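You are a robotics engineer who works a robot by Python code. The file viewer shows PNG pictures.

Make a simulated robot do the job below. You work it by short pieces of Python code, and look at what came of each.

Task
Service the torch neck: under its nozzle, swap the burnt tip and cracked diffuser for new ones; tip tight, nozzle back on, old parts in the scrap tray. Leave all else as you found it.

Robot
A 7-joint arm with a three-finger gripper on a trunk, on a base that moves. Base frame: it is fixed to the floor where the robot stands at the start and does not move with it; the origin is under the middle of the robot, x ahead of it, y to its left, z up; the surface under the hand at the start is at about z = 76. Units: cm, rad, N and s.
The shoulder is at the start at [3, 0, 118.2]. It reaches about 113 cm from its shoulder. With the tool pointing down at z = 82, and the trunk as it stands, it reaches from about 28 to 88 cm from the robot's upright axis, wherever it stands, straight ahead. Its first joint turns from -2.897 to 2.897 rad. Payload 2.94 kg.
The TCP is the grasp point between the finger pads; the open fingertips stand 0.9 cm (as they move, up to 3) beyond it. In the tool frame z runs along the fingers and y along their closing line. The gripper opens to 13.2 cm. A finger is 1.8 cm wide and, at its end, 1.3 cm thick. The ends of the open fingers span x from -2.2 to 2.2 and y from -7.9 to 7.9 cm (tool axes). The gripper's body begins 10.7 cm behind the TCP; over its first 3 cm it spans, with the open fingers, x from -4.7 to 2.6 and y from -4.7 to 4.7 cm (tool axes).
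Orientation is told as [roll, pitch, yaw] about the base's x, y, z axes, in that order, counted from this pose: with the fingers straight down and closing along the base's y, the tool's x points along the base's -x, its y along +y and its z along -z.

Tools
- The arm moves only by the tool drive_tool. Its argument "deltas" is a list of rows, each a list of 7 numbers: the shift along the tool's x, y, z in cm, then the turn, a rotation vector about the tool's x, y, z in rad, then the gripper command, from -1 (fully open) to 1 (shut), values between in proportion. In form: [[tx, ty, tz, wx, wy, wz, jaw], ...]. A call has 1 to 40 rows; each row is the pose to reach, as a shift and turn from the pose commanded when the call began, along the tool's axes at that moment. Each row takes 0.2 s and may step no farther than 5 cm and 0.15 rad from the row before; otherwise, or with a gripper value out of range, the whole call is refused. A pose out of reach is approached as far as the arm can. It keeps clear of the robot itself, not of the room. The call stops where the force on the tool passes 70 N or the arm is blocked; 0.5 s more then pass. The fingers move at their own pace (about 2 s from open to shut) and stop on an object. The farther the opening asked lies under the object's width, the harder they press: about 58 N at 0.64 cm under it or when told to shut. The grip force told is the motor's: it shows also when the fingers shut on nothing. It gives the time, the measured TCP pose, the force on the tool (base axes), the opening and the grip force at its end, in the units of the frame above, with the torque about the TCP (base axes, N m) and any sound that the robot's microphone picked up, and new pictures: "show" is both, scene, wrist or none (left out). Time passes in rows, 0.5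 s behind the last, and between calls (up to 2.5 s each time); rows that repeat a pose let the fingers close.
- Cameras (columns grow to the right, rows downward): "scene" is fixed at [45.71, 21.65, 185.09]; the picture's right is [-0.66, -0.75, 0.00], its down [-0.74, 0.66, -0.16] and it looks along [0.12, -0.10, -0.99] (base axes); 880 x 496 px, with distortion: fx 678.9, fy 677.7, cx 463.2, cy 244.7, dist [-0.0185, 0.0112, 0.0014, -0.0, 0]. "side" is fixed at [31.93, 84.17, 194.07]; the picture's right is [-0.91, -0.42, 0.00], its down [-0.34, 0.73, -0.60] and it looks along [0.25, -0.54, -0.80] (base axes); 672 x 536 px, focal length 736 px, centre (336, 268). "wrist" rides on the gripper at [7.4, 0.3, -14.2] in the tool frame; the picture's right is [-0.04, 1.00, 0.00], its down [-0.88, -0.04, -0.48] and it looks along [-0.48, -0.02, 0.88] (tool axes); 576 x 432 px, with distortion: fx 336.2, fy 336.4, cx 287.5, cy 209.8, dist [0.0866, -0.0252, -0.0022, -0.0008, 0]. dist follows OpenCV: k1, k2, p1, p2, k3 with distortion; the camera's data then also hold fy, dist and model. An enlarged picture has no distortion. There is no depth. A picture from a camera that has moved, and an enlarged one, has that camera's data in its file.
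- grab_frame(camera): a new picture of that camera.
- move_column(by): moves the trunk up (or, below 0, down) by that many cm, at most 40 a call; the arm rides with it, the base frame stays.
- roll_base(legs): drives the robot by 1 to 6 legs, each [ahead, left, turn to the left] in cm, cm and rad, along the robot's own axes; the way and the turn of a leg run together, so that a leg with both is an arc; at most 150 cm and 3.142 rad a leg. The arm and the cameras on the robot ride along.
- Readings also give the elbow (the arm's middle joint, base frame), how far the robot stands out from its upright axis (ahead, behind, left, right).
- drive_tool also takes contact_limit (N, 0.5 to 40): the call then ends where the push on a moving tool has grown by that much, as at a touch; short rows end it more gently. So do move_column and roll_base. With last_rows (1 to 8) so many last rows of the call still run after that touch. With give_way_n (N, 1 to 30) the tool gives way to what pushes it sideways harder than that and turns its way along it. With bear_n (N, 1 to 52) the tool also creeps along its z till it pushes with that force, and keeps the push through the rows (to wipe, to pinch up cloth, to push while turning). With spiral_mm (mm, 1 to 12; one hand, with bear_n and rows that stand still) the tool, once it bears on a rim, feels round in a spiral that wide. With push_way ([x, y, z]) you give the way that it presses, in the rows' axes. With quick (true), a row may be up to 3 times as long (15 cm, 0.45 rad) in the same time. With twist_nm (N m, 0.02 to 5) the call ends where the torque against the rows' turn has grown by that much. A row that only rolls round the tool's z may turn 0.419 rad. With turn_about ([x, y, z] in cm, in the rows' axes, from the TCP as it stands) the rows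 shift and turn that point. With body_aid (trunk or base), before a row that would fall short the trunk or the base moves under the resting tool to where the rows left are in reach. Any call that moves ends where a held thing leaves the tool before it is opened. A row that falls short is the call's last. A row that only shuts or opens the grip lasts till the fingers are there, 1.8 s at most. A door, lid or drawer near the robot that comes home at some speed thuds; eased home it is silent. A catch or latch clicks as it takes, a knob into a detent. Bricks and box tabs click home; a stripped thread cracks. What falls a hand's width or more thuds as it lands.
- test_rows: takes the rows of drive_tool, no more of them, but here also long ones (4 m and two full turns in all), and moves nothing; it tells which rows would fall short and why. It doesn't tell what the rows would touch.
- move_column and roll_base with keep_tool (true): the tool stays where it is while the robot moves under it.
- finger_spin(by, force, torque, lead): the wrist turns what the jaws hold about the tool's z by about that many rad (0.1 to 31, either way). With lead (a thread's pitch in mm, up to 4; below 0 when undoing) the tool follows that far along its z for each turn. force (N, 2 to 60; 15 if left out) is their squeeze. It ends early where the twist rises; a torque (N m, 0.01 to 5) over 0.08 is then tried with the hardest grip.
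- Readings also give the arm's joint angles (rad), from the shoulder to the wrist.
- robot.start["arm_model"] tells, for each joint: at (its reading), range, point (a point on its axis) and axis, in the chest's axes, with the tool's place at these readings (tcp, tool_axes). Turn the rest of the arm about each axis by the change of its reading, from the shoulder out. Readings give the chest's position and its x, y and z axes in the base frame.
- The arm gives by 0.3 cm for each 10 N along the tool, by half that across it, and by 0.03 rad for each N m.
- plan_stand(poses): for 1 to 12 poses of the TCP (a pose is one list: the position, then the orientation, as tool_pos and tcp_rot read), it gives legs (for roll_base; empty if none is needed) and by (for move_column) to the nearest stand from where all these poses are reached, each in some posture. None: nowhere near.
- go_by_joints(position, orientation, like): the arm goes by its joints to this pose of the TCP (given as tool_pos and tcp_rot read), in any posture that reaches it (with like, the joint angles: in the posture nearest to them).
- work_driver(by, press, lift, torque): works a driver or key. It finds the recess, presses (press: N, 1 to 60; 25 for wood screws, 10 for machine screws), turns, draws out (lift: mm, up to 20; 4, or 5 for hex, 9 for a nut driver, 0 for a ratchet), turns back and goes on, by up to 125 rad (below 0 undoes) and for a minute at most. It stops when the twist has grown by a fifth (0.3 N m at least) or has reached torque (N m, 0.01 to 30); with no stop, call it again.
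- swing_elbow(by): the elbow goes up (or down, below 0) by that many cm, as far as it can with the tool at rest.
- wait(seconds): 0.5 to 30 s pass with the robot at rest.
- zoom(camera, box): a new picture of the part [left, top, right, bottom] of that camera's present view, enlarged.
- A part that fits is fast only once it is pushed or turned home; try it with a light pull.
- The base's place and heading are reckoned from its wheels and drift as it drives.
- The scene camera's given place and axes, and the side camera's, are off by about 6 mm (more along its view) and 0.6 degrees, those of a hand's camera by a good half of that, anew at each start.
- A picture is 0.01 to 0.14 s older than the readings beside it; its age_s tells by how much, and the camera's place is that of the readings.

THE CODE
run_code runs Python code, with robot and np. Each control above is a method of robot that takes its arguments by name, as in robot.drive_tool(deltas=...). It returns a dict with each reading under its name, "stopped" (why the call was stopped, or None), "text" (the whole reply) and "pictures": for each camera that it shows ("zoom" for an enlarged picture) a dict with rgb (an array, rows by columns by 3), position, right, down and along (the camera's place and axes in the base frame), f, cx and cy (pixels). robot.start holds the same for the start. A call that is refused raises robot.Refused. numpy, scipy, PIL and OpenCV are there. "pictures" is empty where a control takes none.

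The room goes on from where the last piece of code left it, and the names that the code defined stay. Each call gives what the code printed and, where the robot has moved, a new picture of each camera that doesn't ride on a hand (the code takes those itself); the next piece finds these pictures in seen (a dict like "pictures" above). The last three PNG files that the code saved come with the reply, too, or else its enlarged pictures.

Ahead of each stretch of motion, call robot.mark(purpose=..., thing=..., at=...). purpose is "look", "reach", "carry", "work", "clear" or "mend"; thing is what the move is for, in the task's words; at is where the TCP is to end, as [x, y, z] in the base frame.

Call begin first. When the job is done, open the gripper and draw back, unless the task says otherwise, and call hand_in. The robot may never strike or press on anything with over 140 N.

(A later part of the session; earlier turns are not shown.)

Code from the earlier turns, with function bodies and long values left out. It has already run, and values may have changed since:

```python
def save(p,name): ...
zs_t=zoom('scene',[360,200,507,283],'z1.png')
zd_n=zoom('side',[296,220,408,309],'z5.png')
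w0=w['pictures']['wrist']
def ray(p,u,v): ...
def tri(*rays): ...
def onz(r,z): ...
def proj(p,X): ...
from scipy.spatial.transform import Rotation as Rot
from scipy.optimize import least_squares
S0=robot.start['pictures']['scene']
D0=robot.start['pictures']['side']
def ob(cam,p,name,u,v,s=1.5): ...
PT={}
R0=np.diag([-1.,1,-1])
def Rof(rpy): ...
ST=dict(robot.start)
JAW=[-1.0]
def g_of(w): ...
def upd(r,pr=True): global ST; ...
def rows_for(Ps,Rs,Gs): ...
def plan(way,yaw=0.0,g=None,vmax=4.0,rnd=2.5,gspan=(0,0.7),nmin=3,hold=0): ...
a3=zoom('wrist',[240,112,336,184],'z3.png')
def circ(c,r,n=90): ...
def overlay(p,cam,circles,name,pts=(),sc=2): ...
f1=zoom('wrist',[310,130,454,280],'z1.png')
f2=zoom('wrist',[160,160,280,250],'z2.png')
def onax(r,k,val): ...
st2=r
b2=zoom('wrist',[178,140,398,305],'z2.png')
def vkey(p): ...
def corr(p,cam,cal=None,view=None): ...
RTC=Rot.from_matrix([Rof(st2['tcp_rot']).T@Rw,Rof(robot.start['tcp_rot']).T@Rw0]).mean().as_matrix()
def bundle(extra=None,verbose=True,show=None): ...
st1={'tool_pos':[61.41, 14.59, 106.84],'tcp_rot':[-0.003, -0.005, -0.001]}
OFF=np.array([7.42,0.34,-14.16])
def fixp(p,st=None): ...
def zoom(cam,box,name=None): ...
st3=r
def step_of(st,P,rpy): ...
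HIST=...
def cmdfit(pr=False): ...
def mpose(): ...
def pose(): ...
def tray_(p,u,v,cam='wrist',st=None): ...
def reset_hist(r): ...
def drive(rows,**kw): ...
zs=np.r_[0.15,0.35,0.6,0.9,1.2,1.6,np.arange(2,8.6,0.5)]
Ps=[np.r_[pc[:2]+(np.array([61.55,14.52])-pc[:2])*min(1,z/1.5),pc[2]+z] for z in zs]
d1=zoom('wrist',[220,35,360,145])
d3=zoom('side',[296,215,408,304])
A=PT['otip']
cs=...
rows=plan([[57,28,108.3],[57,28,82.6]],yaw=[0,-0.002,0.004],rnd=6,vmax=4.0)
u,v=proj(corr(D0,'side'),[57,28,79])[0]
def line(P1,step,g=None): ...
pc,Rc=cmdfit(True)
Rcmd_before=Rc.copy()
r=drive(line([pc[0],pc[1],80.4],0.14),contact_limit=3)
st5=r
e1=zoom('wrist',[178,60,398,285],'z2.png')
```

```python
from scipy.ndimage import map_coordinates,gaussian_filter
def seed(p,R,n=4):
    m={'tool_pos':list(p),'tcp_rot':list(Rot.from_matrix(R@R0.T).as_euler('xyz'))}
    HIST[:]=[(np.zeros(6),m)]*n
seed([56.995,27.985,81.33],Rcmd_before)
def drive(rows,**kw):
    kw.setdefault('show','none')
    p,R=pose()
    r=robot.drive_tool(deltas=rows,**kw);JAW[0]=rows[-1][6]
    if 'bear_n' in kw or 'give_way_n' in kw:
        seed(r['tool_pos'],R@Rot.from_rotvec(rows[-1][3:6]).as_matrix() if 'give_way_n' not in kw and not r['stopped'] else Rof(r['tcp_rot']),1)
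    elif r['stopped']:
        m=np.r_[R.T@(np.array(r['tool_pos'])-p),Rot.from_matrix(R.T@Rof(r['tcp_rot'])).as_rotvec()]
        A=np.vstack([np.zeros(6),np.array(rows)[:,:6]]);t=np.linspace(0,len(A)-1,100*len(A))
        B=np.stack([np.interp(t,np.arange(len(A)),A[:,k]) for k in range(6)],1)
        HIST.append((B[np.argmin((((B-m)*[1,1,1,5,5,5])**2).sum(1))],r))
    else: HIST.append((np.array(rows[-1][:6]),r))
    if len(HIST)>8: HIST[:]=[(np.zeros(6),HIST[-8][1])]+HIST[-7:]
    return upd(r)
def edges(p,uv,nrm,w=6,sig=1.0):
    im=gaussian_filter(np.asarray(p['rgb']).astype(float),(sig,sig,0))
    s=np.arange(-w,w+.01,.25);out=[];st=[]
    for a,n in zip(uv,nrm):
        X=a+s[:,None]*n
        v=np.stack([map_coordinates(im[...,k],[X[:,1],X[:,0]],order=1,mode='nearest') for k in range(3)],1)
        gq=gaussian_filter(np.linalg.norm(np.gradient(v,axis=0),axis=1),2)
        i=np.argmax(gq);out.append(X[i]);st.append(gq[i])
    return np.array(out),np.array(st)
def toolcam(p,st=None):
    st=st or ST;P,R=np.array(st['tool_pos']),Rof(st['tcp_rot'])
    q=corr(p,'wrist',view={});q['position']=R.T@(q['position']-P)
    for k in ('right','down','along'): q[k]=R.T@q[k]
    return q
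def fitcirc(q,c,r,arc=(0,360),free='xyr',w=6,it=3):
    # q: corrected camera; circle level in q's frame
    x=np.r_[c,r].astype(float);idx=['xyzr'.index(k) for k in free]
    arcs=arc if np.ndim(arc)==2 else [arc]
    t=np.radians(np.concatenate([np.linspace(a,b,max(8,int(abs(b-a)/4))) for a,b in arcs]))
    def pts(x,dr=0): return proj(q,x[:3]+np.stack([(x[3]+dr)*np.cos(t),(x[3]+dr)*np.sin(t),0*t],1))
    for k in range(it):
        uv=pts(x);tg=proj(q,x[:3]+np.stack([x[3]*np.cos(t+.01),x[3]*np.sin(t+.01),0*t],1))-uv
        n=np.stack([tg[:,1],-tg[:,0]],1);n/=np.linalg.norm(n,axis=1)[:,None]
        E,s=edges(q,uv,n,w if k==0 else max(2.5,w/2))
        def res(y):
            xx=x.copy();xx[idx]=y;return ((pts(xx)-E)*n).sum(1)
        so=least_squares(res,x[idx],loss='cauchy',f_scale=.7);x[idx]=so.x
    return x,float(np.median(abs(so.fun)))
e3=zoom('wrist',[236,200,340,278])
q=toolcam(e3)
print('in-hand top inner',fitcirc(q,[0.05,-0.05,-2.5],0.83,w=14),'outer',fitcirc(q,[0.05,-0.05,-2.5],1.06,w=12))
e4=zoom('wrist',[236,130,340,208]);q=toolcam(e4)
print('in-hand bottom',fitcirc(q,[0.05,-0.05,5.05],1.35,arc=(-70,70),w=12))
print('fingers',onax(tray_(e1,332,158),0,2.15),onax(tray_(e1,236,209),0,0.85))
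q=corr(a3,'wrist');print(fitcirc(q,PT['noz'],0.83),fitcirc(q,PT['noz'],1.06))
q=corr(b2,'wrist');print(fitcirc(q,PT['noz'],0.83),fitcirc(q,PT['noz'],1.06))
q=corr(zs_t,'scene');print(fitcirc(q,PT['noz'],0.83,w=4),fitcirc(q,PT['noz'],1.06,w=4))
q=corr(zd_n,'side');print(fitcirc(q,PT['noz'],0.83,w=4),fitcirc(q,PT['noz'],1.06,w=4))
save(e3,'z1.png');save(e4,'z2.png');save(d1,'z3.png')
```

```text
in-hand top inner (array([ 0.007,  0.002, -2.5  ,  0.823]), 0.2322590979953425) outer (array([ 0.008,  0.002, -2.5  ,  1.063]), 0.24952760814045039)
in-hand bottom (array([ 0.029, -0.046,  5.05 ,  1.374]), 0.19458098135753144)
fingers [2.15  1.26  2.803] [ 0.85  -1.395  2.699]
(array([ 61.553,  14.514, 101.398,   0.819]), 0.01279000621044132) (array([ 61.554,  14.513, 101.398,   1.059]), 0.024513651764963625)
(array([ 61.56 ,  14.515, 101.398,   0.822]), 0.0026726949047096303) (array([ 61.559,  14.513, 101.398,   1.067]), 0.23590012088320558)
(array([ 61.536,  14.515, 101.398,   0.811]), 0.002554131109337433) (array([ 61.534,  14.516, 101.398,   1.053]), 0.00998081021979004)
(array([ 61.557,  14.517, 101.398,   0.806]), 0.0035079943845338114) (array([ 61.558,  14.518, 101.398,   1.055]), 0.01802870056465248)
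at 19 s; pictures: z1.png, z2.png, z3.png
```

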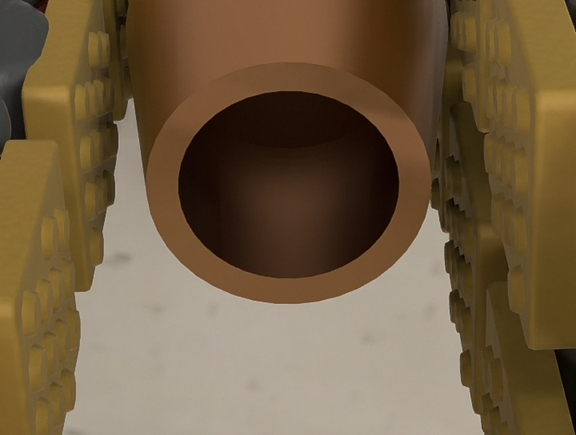

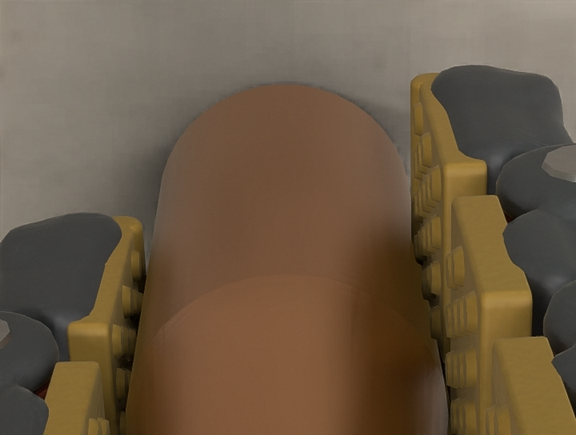

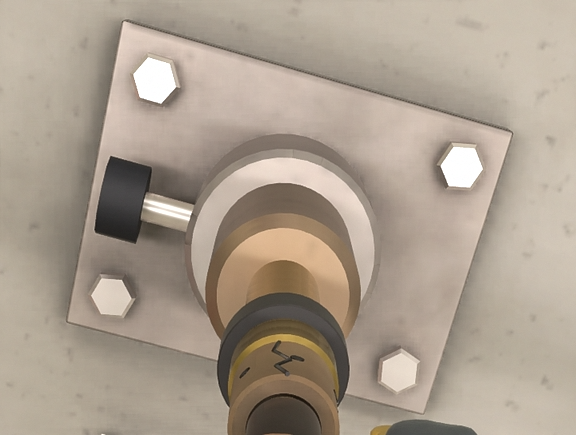

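```python
ob('wrist',d1,'bolt1',154.5,79.5,.8);ob('wrist',d1,'bolt2',461,166.5,.8);ob('wrist',d1,'bolt3',399.5,371.5,.8);ob('wrist',d1,'bolt4',111,296,.8)
def tcam_nom(p,cal):
    q=dict(p);q['position']=OFF.copy();q['right'],q['down'],q['along']=RTC.T
    return corr(q,'wrist',cal,{})
uvT=proj(toolcam(e3,st5),[0.007,0.002,-2.5])[0];uvB=proj(toolcam(e4,st5),[0.029,-0.046,5.05])[0]
e1k,e3k,e4k=e1,e3,e4
def extra(cal,P,V):
    out=[]
    for p,(a,b),p2,(c,d) in ((e1k,(332,158),e1k,(236,209)),(b2,(387,7),b2,(179,79)),(f1,(168,36),f2,(350,50))):
        out.append((onax(ray(tcam_nom(p,cal),a,b),0,2.15)[1]+onax(ray(tcam_nom(p2,cal),c,d),0,.85)[1])/2/0.04)
    zt=-(P['noz'][2]-98.88)
    out.append(onax(ray(tcam_nom(e3k,cal),*uvT),2,zt)[0]/0.05)
    out.append(onax(ray(tcam_nom(e4k,cal),*uvB),2,zt+7.55)[0]/0.06)
    return out
bundle(extra)
NOZ_PARK=np.array([57.0,28.05,81.33])
AX=np.array([61.575,14.58])
robot.mark(purpose='clear',thing='nozzle',at=[57,28,90])
r=drive([[0,0,0,0,0,0,g_of(4.2)]])
robot.mark(purpose='reach',thing='burnt tip',at=[*AX,101.2])
pc,Rc=pose()
rows=plan([[pc[0],pc[1],107.5],[*AX,107.5],[*AX,103.0]],yaw=[0.001,-0.001,0],g=g_of(2.8),gspan=(0.45,0.9),rnd=[6,3],vmax=4.0)
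r=drive(rows);st6=r
h1=zoom('wrist',[220,35,360,145]);h2=zoom('wrist',[220,120,360,225],'z2.png');h3=zoom('side',[296,215,408,304],'z3.png')
```

```text
scene [0.0709, 0.007, 0.3122, -0.0053, -0.0005, 0.0001]
side [-0.2285, 0.4526, -0.2884, 0.0002, -0.0016, 0.0004]
wrist [0.0051, 0.0657, -0.112, 0.0044, 0.0006, -0.004]
[39.15, -21.08, 127.42] [-0.0034, 0.0036, -0.0022, 0.0004, 0.0007, 0.0005]
[53.94, 15.01, 120.97] [0.0077, -0.0113, -0.0009, 0.0002, 0.0003, -0.0006]
[54.19, 14.75, 113.26] [0.0074, 0.0065, -0.0026, -0.0008, -0.001, 0.0011]
[54.17, 14.82, 121.47] [-0.0119, -0.0009, 0.0076, -0.0001, 0.0015, 0.0001]
b1 [ 51.994 -12.301  76.826] [0.069 0.05  0.277]
b3 [55.399 -0.837 77.754] [0.058 0.041 0.276]
dif [50.499 -8.762 79.258] [0.064 0.047 0.275]
noz [ 61.552  14.585 101.382] [0.045 0.031 0.258]
otip [ 61.56   14.582 101.136] [0.047 0.031 0.259]
tip [52.325 -2.517 81.006] [0.058 0.042 0.273]
rms 0.6155465635962811 [('wrist', 'p1', [2.1, 3.0])]
t 20.2 pos [57.03, 28.07, 81.35] rot [-0.003, -0.001, 0.008] F [-0.4, 0.5, -0.4] M [0.02, 0.02, -0.03] w 4.13 gf 0.0 stop None
    mean force: [-0.07, -0.18, -0.01]
    joint angles: [-0.48, 0.614, 0.545, 1.431, -0.007, 0.546, 0.48]
    joints allow a turn about the tool's z of: [2.443, -3.491]
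t 23.7 pos [61.68, 14.55, 102.97] rot [0.003, -0.001, 0.001] F [0.6, 0.7, -0.9] M [-0.03, -0.01, 0.02] w 2.86 gf 0.0 stop None
    joint angles: [-0.241, 0.318, 0.419, 1.522, 0.003, 0.874, 0.237]
    joints allow a turn about the tool's z of: [2.618, -3.142]
at 24 s; pictures: scene, side, z2.png, z3.png
```

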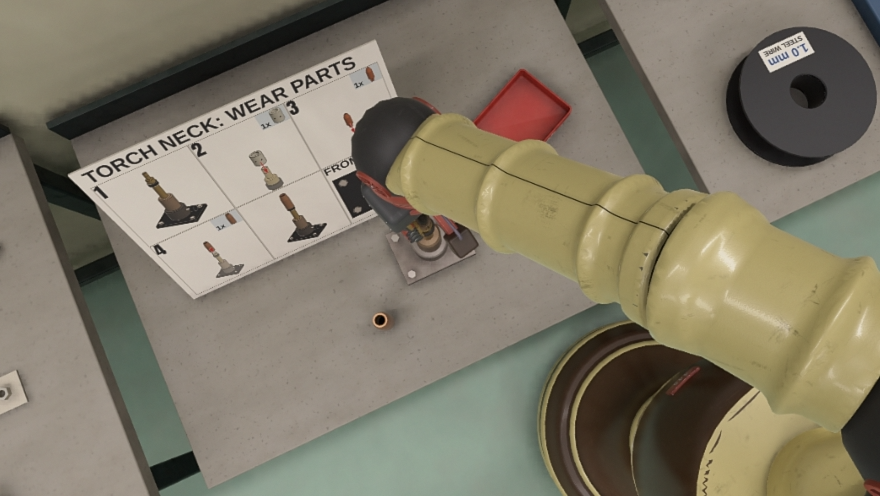

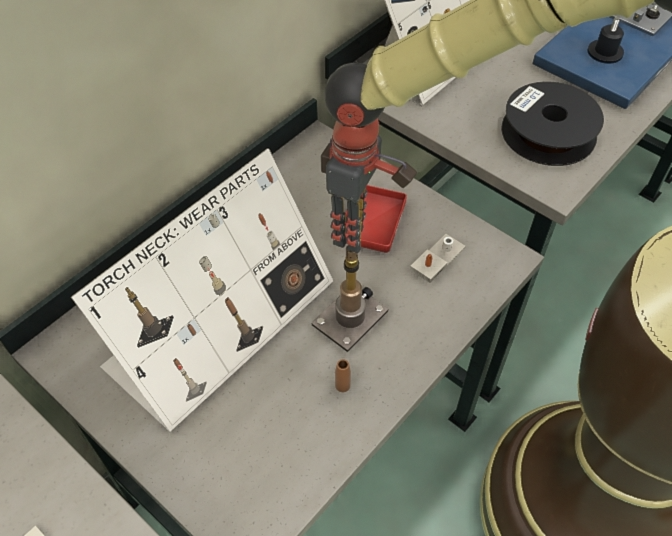

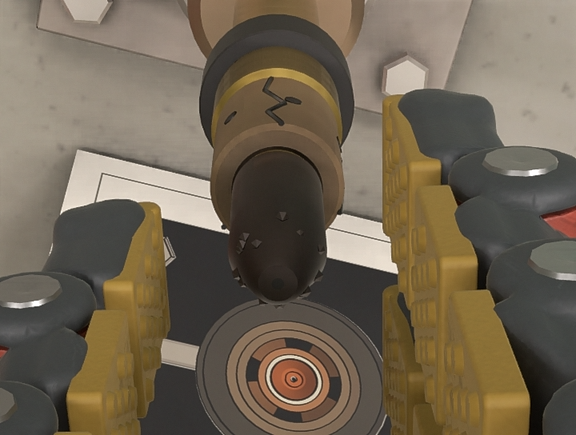

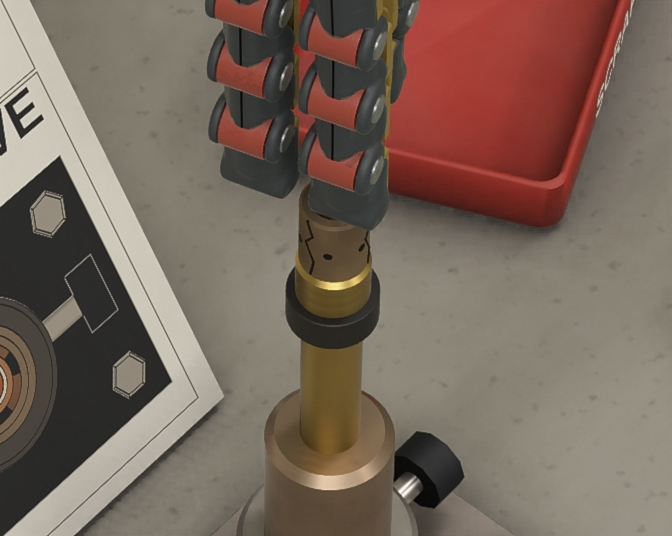

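```python
h4=zoom('wrist',[236,120,340,198])
q=corr(h4,'wrist');A=PT['otip']
print('tip top',onz(ray(corr(h2,'wrist'),277,281),A[2]))
print('dif outer',fitcirc(q,A-[0,0,3.35],.98,arc=(90,270),free='yzr'))
print('dif inner',fitcirc(q,A-[0,0,3.35],.68,arc=(110,250),free='yzr',w=4))
print('ring top',fitcirc(q,A-[0,0,7.3],1.35,arc=(110,250),free='yzr',w=5))
cs=[(A-[0,0,3.25],.64),(A-[0,0,3.35],.98),(A-[0,0,5.8],.98),(A-[0,0,7.3],1.35),(A-[0,0,1],.64),(A,.25)]
overlay(h4,'wrist',cs,'z1.png')
print('fingers',onax(tray_(h2,383,96),0,2.15),onax(tray_(h2,160,204),0,0.85))
cmdfit(True)
```

```text
tip top [ 61.624  14.59  101.136]
dif outer (array([61.56 , 14.595, 97.99 ,  0.991]), 0.05953958897715851)
dif inner (array([61.56 , 14.583, 97.732,  0.592]), 1.052731127187833)
ring top (array([61.56 , 14.591, 94.145,  1.341]), 0.2655570047229351)
fingers [2.15  1.453 2.719] [ 0.85  -1.457  2.638]
cmd [ 61.612  14.566 102.985] [0.0016, -0.0002, 0.0006]
[[-0.019 -0.012 -0.001 -0.    -0.001 -0.001]
 [-0.019 -0.012 -0.001 -0.    -0.001 -0.001]
 [-0.019 -0.012 -0.001 -0.    -0.001 -0.001]
 [-0.019 -0.012 -0.001 -0.    -0.001 -0.001]
 [ 0.016  0.073  0.019 -0.002 -0.     0.003]
 [ 0.068 -0.016 -0.015  0.001 -0.001  0.   ]]
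at 24 s; pictures: z1.png
```

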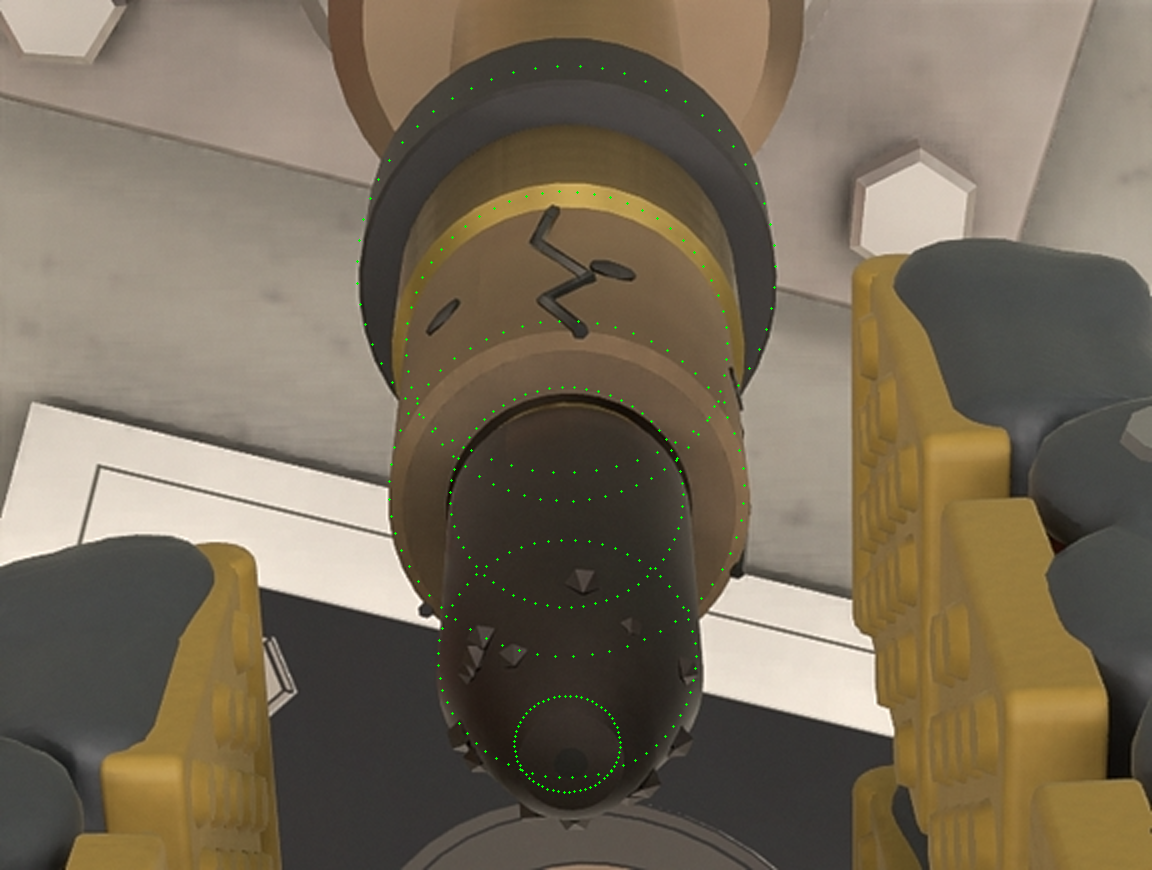

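```python
AX=np.array([61.58,14.585])
robot.mark(purpose='reach',thing='burnt tip',at=[*AX,101.15])
r=drive(plan([[*AX,101.15]],yaw=[0.0005,0,0],g=g_of(2.2),vmax=1.0,gspan=(0,1)))
h5=zoom('wrist',[220,120,360,225],'z1.png');st7=r
robot.mark(purpose='work',thing='burnt tip',at=[*AX,101.6])
r=upd(robot.finger_spin(by=-25,force=20,torque=1.0,lead=-1.25))
h6=zoom('wrist',[220,120,360,225],'z2.png');h7=zoom('side',[296,215,408,304],'z3.png')
```

```text
t 24.7 pos [61.63, 14.55, 100.95] rot [0.0, 0.002, 0.004] F [0.1, 1.1, 0.8] M [-0.03, 0.01, 0.0] w 2.24 gf 0.2 stop None
    joint angles: [-0.241, 0.335, 0.435, 1.524, 0.002, 0.845, 0.239]
    joints allow a turn about the tool's z of: [2.618, -3.142]
t 92.7 pos [61.48, 14.72, 101.45] rot [0.003, -0.006, 2.802] F [0.2, 0.9, -0.3] M [0.02, 0.04, 0.03] w 1.67 gf 0.0 stop None
    mean force: [1.71, 0.26, -0.78]
    joint angles: [-0.244, 0.3, 0.503, 1.464, 0.0, 0.873, -2.559]
    fingers rolled: -24.784
    strokes: 9
at 93 s; pictures: scene, side, z1.png, z2.png, z3.png
```

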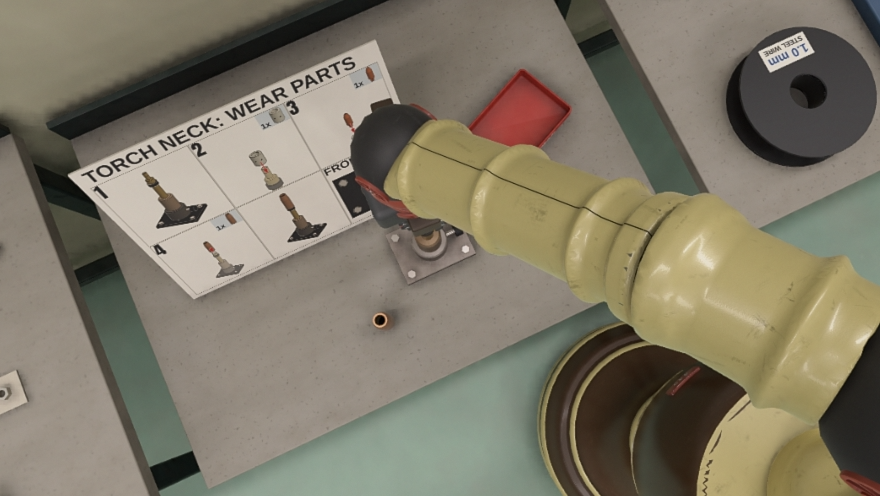

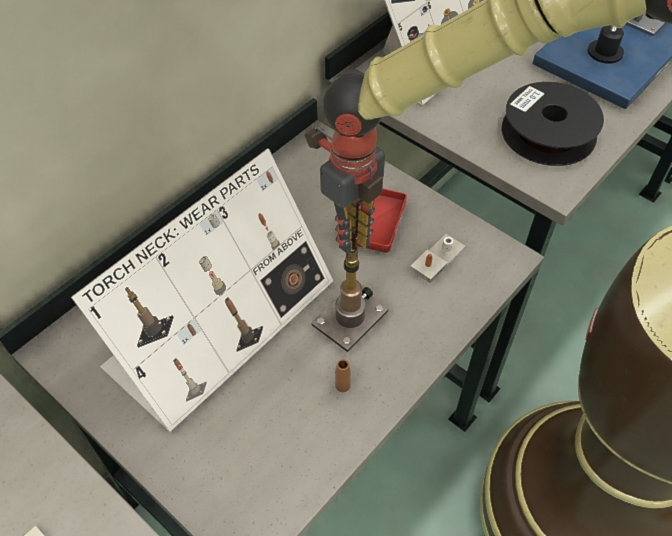

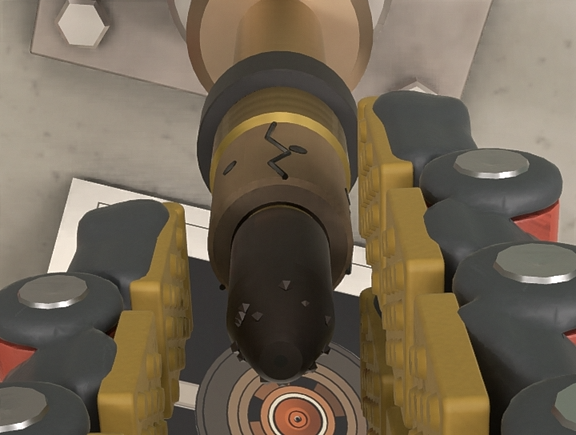

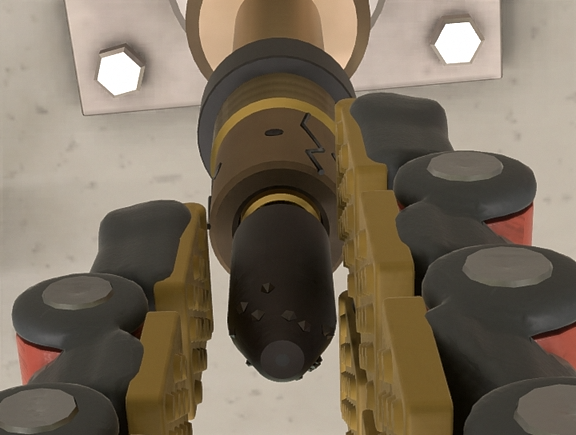

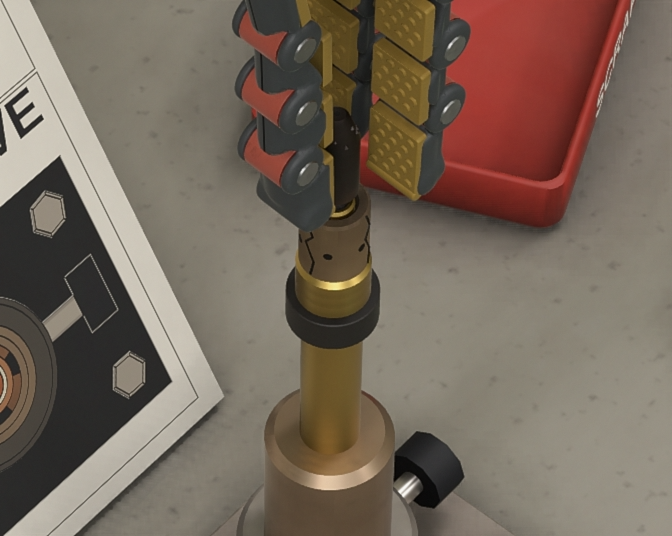

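```python
print(r['text']);st8=r
seed(r['tool_pos'],Rof(r['tcp_rot']),1);JAW[0]=g_of(r['gripper_width'])
h8=zoom('wrist',[200,20,380,160],'z1.png')
h9=zoom('side',[330,228,374,263],'z2.png')
print('before',onz(ray(corr(h5,'wrist'),282,357),101.14))
print('now',tri(ray(corr(h6,'wrist'),282,358),ray(corr(h7,'side'),340,113)))
print(onz(ray(corr(h6,'wrist'),282,358),101.63))
q=corr(h6,'wrist');print('ring top',fitcirc(q,[61.58,14.585,94.1],1.345,arc=(-100,20),free='xy',w=12))
h10=zoom('wrist',[246,150,326,220],'z3.png')
```

```text
time: 92.7
tool_pos: [61.48, 14.72, 101.45]
tcp_rot: [0.003, -0.006, 2.802]
contact_force: [0.2, 0.9, -0.3]
mean force: [1.71, 0.26, -0.78]
moment: [0.02, 0.04, 0.03]
gripper_width: 1.67
gripper_force: 0.0
joint angles: [-0.244, 0.3, 0.503, 1.464, 0.0, 0.873, -2.559]
elbow: [27.73, 6.39, 152.3]
trunk travel left (down, up): [-24.6, 29.4]
robot x, y, heading: [-0.08, 0.21, -0.005]
stands out: [71.0, 27.0, 27.6, 27.0]
chest position: [0.5, 0.21, 117.91]
chest axes: [[1.0, 0.0, -0.0051], [0.0, 1.0, -0.002], [0.0051, 0.002, 1.0]]
fingers rolled: -24.784
strokes: 9
before [ 61.603  14.645 101.14 ]
now (array([ 61.476,  14.617, 101.677]), [0.006240711741507217, 0.006240711741510996])
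[ 61.458  14.63  101.63 ]
ring top (array([61.793, 14.538, 94.1  ,  1.345]), 0.4580115819674415)
at 93 s; pictures: z1.png, z2.png, z3.png
```

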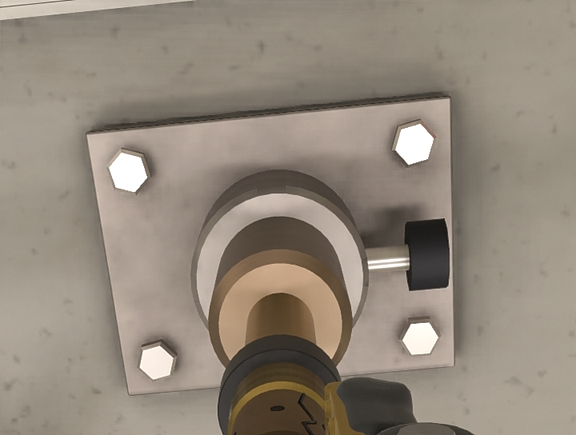

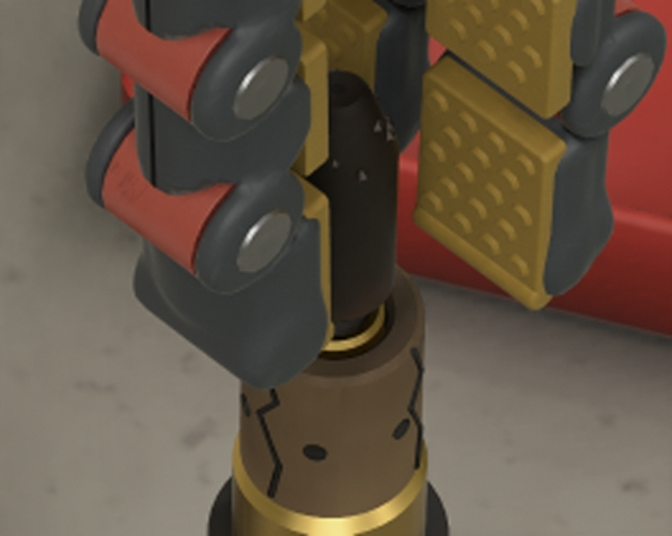

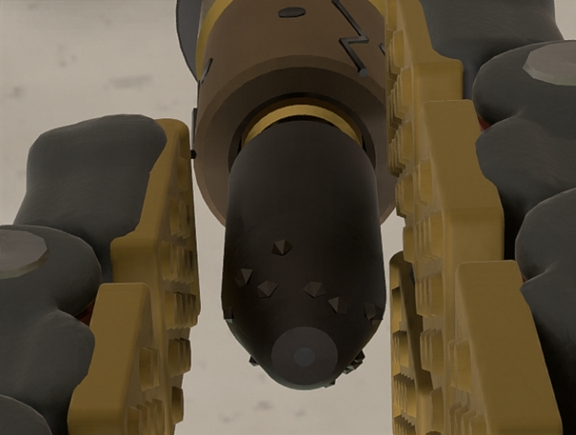

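```python
ob('wrist',h8,'bolt3',128,171.5,.8);ob('wrist',h8,'bolt4',414.5,144,.8);ob('wrist',h8,'bolt1',420.5,337.5,.8);ob('wrist',h8,'bolt2',156,360.5,.8)
ob('wrist',h8,'p3',87,133,1);ob('wrist',h8,'p4',450,97,1);ob('wrist',h8,'p1',454,366,1);ob('wrist',h8,'p2',128,395,1)
bundle(extra)
robot.mark(purpose='work',thing='burnt tip',at=[*AX,101.9])
r=upd(robot.finger_spin(by=-14,force=20,torque=1.0,lead=-1.25));st9=r
h6=zoom('wrist',[220,120,360,225],'z2.png');h7=zoom('side',[315,215,389,274],'z3.png')
```

```text
scene [0.0797, 0.0196, 0.2933, -0.0057, -0.0004, 0.0004]
side [-0.2435, 0.4485, -0.3182, -0.0001, -0.0012, 0.0006]
wrist [0.0067, 0.0441, -0.1349, 0.0053, 0.001, -0.0041]
[39.15, -21.08, 127.42] [-0.0031, 0.0031, -0.0031, 0.0002, 0.0007, 0.0001]
[53.94, 15.01, 120.97] [0.004, -0.0069, -0.0057, 0.0002, -0.0001, -0.001]
[54.19, 14.75, 113.26] [0.0005, 0.0127, -0.0099, -0.0009, -0.0014, 0.0009]
[54.17, 14.82, 121.47] [-0.0095, -0.0013, 0.0061, -0.0001, 0.0012, -0.0003]
[68.43, 11.94, 115.58] [0.0081, -0.0095, 0.0047, -0.0009, -0.001, 0.0016]
b1 [ 51.932 -12.284  76.807] [0.055 0.045 0.276]
b3 [55.34  -0.818 77.738] [0.042 0.036 0.275]
dif [50.438 -8.744 79.241] [0.05  0.042 0.274]
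noz [ 61.509  14.6   101.368] [0.03  0.026 0.257]
otip [ 61.515  14.598 101.129] [0.031 0.026 0.258]
tip [52.267 -2.498 80.991] [0.042 0.036 0.273]
rms 0.6182544491108791 [('wrist', 'p1', [2.5, 3.1])]
t 121.1 pos [61.58, 14.64, 102.09] rot [0.007, -0.002, 2.802] F [-0.3, 0.2, -0.6] M [0.0, 0.01, 0.0] w 1.13 gf 56.9 stop it has come off its thread and is still held
    joint angles: [-0.246, 0.293, 0.501, 1.466, -0.007, 0.883, -2.553]
    fingers rolled: -9.425
    strokes: 4
    stopped: it has come off its thread and is still held
at 121 s; pictures: scene, side, z2.png, z3.png
```

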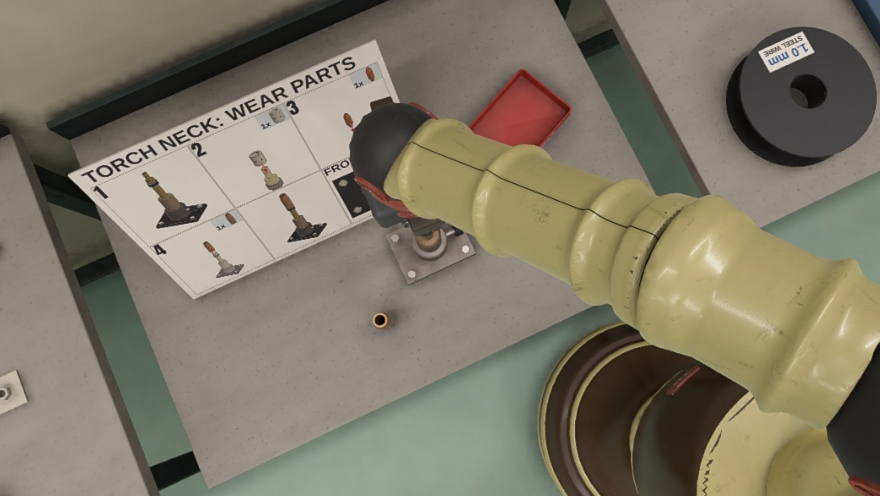

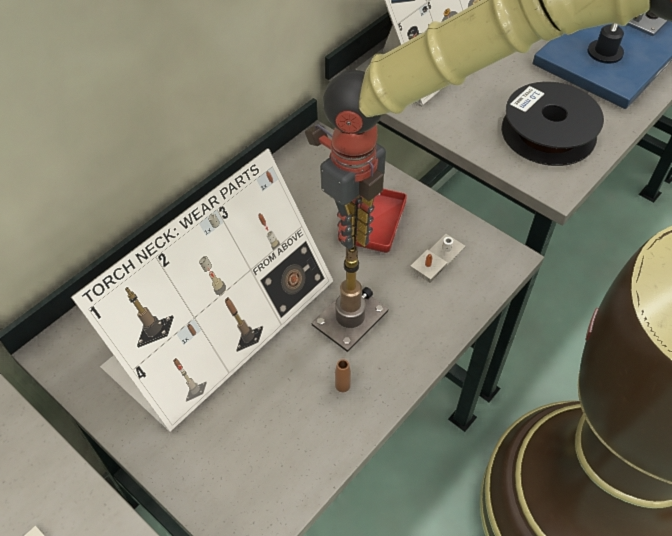

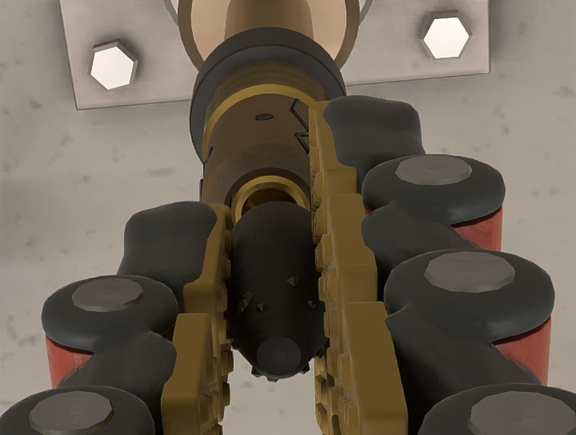

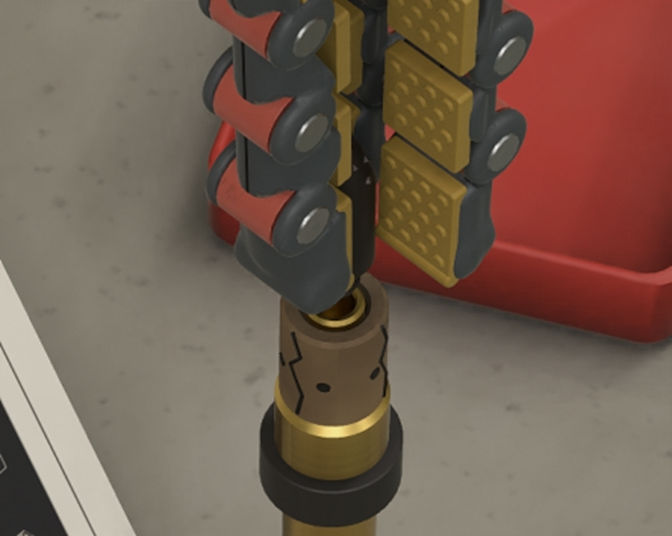

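```python
Dq=corr(D0,'side')
print('nb card bottom corner',onz(ray(Dq,423,105),76.3),onz(ray(corr(w0,'wrist'),186,250),76.3))
print('nb card edge',onz(ray(Dq,385,5),95),onz(ray(corr(w0,'wrist'),133,420),98))
print('tray',np.mean([PT['t%d'%i] for i in (1,2,3,4)],0),[PT['t%d'%i] for i in (1,2,3,4)])
print('tip in hand',onax(tray_(h6,278,357),2,-0.2))
```

```text
nb card bottom corner [ 70.434 -48.062  76.3  ] [ 73.919 -41.073  76.3  ]
nb card edge [ 84.391 -55.491  95.   ] [ 87.549 -44.853  98.   ]
tray [67.072 -9.373 78.8  ] [array([ 73.176, -15.834,  78.787]), array([ 62.873, -17.199,  78.809]), array([60.99 , -2.908, 78.822]), array([71.25 , -1.55 , 78.781])]
tip in hand [ 0.073  0.057 -0.2  ]
at 121 s; pictures: none, as the robot has not moved
```

```python
seed([61.56,14.65,102.09],Rof([0.004,-0.003,2.802]),2);JAW[0]=1.0
robot.mark(purpose='carry',thing='burnt tip',at=[67.4,-12.0,81.0])
rows=plan([[61.56,14.65,106.5],[67.4,-12,100],[67.4,-12,82.0]],yaw=1.75,rnd=[2.2,8],vmax=4.0)
print(len(rows),robot.test_rows(deltas=rows)['text'])
r=drive(rows);st10=r
def zat(cam,X,wd=112,name=None):
    base={'side':D0,'scene':S0}.get(cam)
    if cam=='wrist': base=fixp(robot.grab_frame(camera='wrist')['pictures']['wrist'])
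    H,W=base['rgb'].shape[:2]
    u,v=proj(corr(base,cam),X)[0];h=wd*H/W
    l=np.clip(u-wd/2,0,W-wd);t=np.clip(v-h/2,0,H-h)
    return zoom(cam,[l,t,l+wd,t+h],name)
i1=zat('side',[67.4,-12,79],70,'z1.png')
i2=zoom('wrist',[220,120,360,225],'z2.png')
save(robot.grab_frame(camera='wrist')['pictures']['wrist'],'w.png')
i3=zoom('scene',[360,190,507,273]);i4=zoom('side',[296,215,408,304])
```

```text
18 every row is in reach
t 125.8 pos [67.49, -12.17, 82.12] rot [0.0, 0.006, 1.755] F [-0.2, 0.3, 0.2] M [-0.04, 0.01, 0.01] w 1.13 gf 57.8 stop None
    joint angles: [0.185, 0.663, 0.567, 1.25, -0.007, 0.654, -1.934]
    joints allow a turn about the tool's z of: [4.887, -1.047]
at 126 s; pictures: scene, side, z1.png, z2.png, w.png
```

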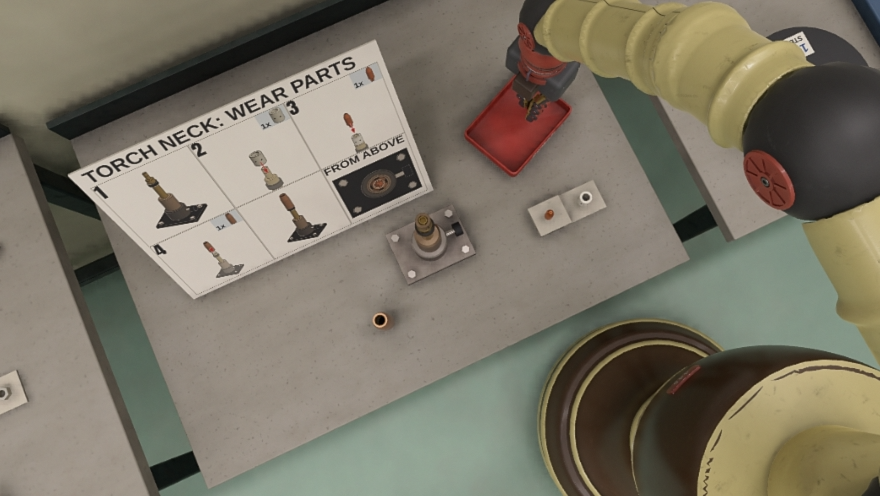

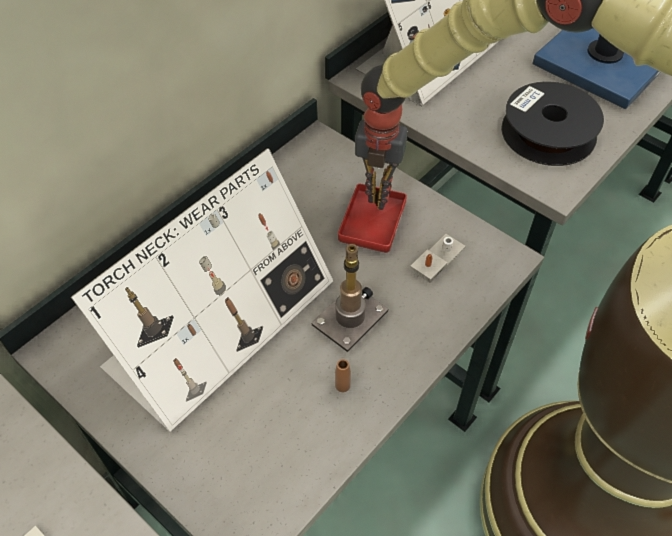

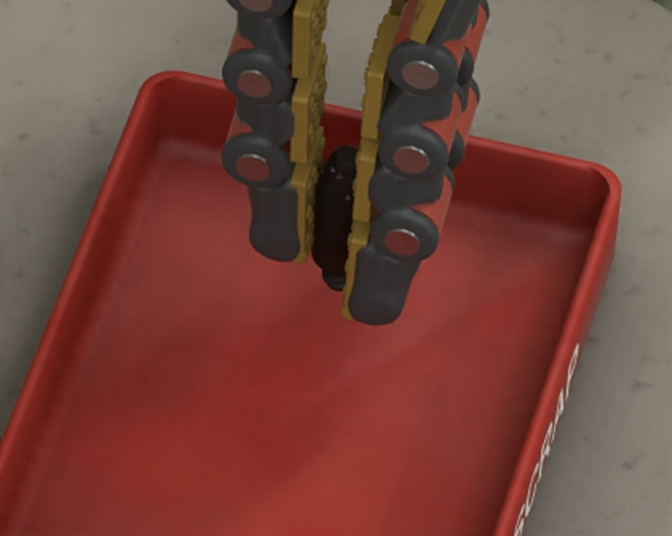

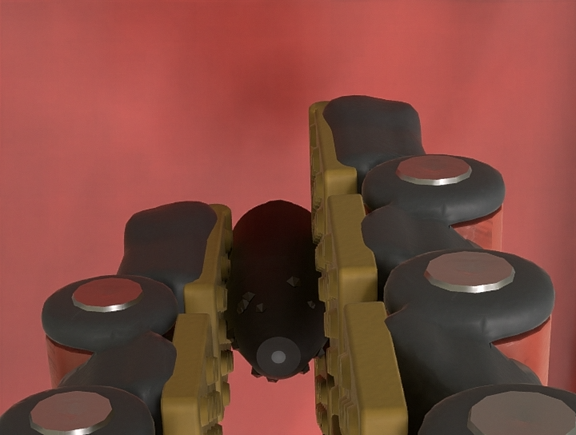

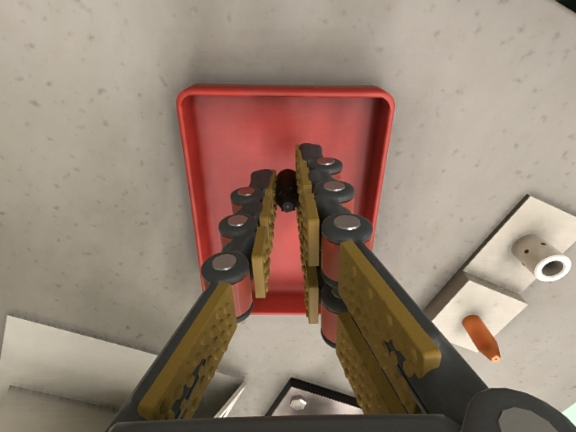

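```python
j1=zoom('wrist',[456,190,576,300],'z1.png');j2=zoom('wrist',[420,262,560,367],'z2.png')
save(i3,'z3.png')
i5=zat('side',[67.4,-12,80],40)
pc,Rc=pose()
r=drive(line([pc[0],pc[1],80.0],0.15),contact_limit=3);st11=r
```

```text
t 128.9 pos [67.31, -11.96, 80.66] rot [0.0, 0.006, 1.755] F [0.5, 1.1, -0.3] M [-0.02, 0.0, 0.01] w 1.13 gf 57.8 stop stopped in row 13: the force on the tool changed by as much as was asked; the commanded pose now lies on the row's line, as far along as the tool got
    joint angles: [0.183, 0.684, 0.574, 1.241, -0.007, 0.635, -1.932]
    joints allow a turn about the tool's z of: [4.887, -1.047]
    stopped in row 13: the force on the tool changed by as much as was asked; the commanded pose now lies on the row's line, as far along as the tool got
at 129 s; pictures: scene, side, z1.png, z2.png, z3.png
```

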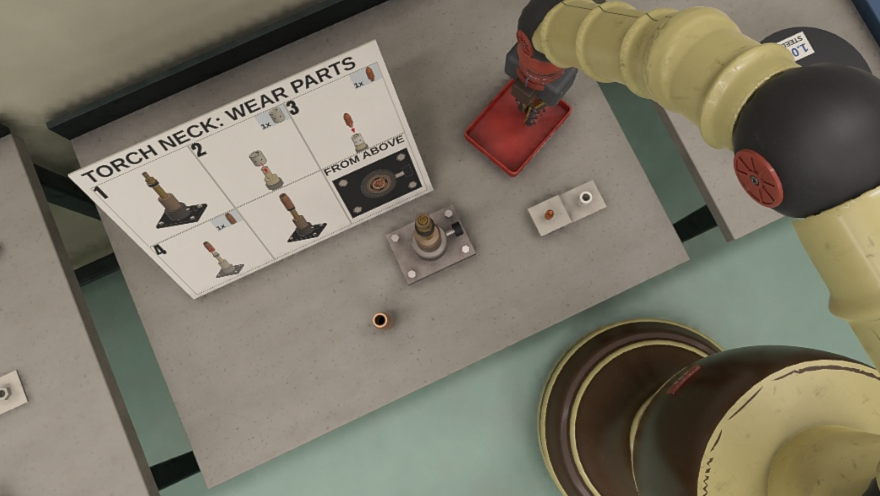

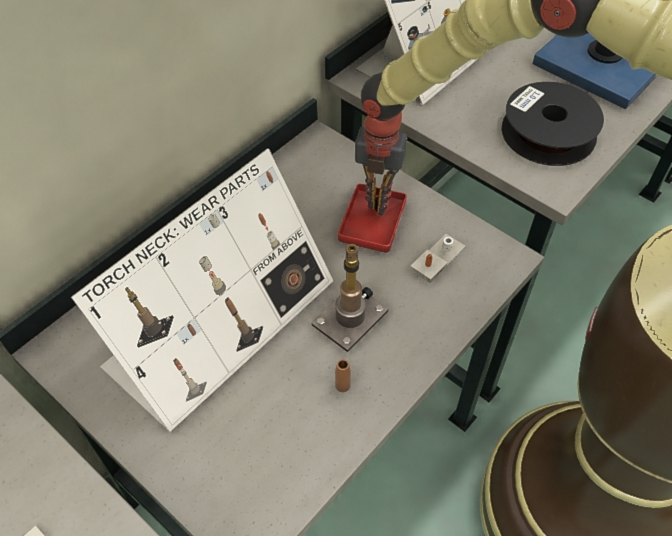

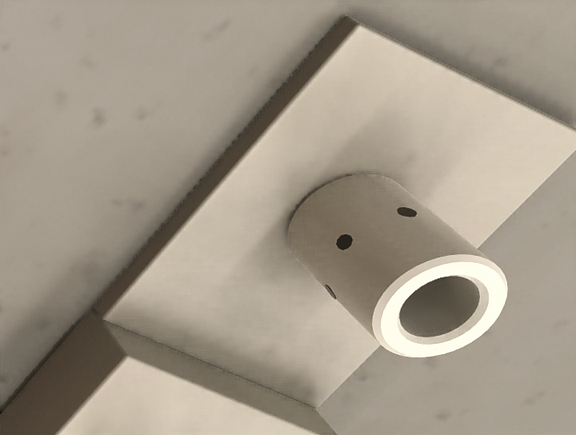

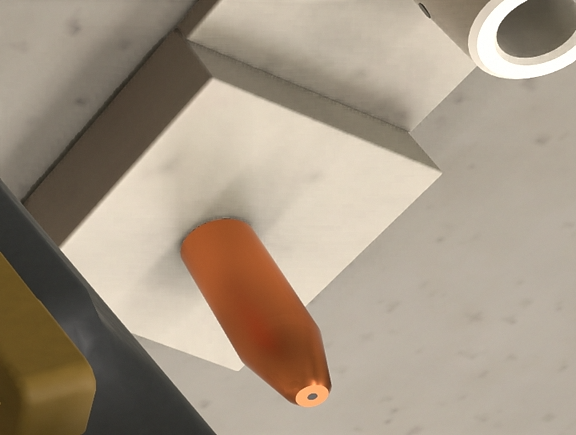

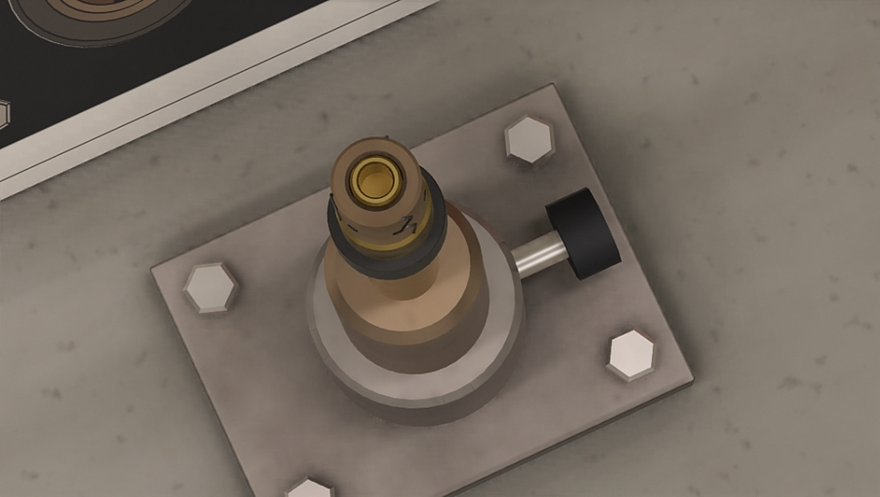

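```python
ob('wrist',j1,'b1',357,25,1.2);ob('wrist',j1,'dif',439.5,306,1.2);ob('wrist',j2,'tip',312.5,396.5,1);ob('wrist',j2,'b5',213,77,1.2);ob('wrist',j2,'b6',442,173,1.2);ob('wrist',j2,'b4',239,372,1.2)
bundle(extra)
AX=np.array([61.55,14.595])
robot.mark(purpose='clear',thing='burnt tip',at=[67.4,-12,88])
r=drive([[0,0,0,0,0,0,g_of(3.6)]])
robot.mark(purpose='reach',thing='cracked diffuser',at=[*AX,99.1])
pc,Rc=pose()
rows=plan([[pc[0],pc[1],97],[*AX,106.5],[*AX,99.1]],yaw=0.0,rnd=[10,4],vmax=4.0)
p_,R_=pose();print(np.array([p_+R_@np.array(x[:3]) for x in rows])[-8:])
r=drive(rows);st12=r
k1=zoom('wrist',[200,30,380,165]);k2=zoom('wrist',[220,120,360,225],'z2.png');k3=zat('side',[67.2,-9.4,77],112,'z3.png')
```

```text
scene [0.0882, -0.0228, 0.3529, -0.006, -0.0008, -0.0012]
side [-0.113, 0.3022, -0.2774, -0.0015, -0.0025, -0.0005]
wrist [0.0068, 0.0691, -0.079, 0.006, 0.0017, -0.0053]
[39.15, -21.08, 127.42] [0.0069, -0.0142, 0.0051, -0.0004, -0.0008, 0.0001]
[53.94, 15.01, 120.97] [0.0074, -0.0031, -0.016, 0.0005, -0.0005, -0.0006]
[54.19, 14.75, 113.26] [0.0033, 0.0191, -0.0113, -0.0007, -0.0015, 0.001]
[54.17, 14.82, 121.47] [-0.0075, 0.0003, 0.0056, 0.0001, 0.001, -0.0002]
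[68.43, 11.94, 115.58] [0.0218, -0.0042, 0.002, -0.0003, -0.0028, 0.0017]
[68.45, -19.41, 96.35] [-0.0351, 0.0014, 0.0138, -0.0015, 0.0011, -0.0004]
b1 [ 52.019 -12.301  76.674] [0.044 0.038 0.266]
b3 [55.399 -0.814 77.657] [0.036 0.031 0.265]
dif [50.513 -8.757 79.122] [0.042 0.036 0.264]
noz [ 61.536  14.616 101.352] [0.029 0.024 0.252]
otip [ 61.543  14.614 101.107] [0.031 0.024 0.253]
tip [52.329 -2.497 80.911] [0.036 0.032 0.263]
rms 0.6319153878167546 [('wrist', 'p1', [2.7, 3.1])]
t 129.8 pos [67.39, -12.06, 80.57] rot [0.002, 0.006, 1.755] F [0.2, -0.6, 0.0] M [0.0, -0.01, -0.02] w 3.62 gf 0.1 stop None
    mean force: [-0.13, 0.06, -0.05]
    joint angles: [0.183, 0.688, 0.572, 1.237, -0.007, 0.639, -1.932]
    joints allow a turn about the tool's z of: [4.887, -1.047]
[[ 63.459   5.922 103.409]
 [ 62.766   9.069 104.531]
 [ 62.128  11.969 105.473]
 [ 61.622  14.27  104.546]
 [ 61.55   14.595 102.316]
 [ 61.55   14.595 100.586]
 [ 61.55   14.595  99.485]
 [ 61.55   14.595  99.1  ]]
t 134.6 pos [61.74, 14.66, 99.09] rot [0.002, -0.004, -0.001] F [-0.2, -0.2, 0.6] M [0.03, 0.0, 0.02] w 3.62 gf 0.0 stop None
    joint angles: [-0.243, 0.316, 0.529, 1.47, 0.002, 0.819, 0.239]
    joints allow a turn about the tool's z of: [2.618, -3.142]
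at 135 s; pictures: scene, side, z2.png, z3.png
```

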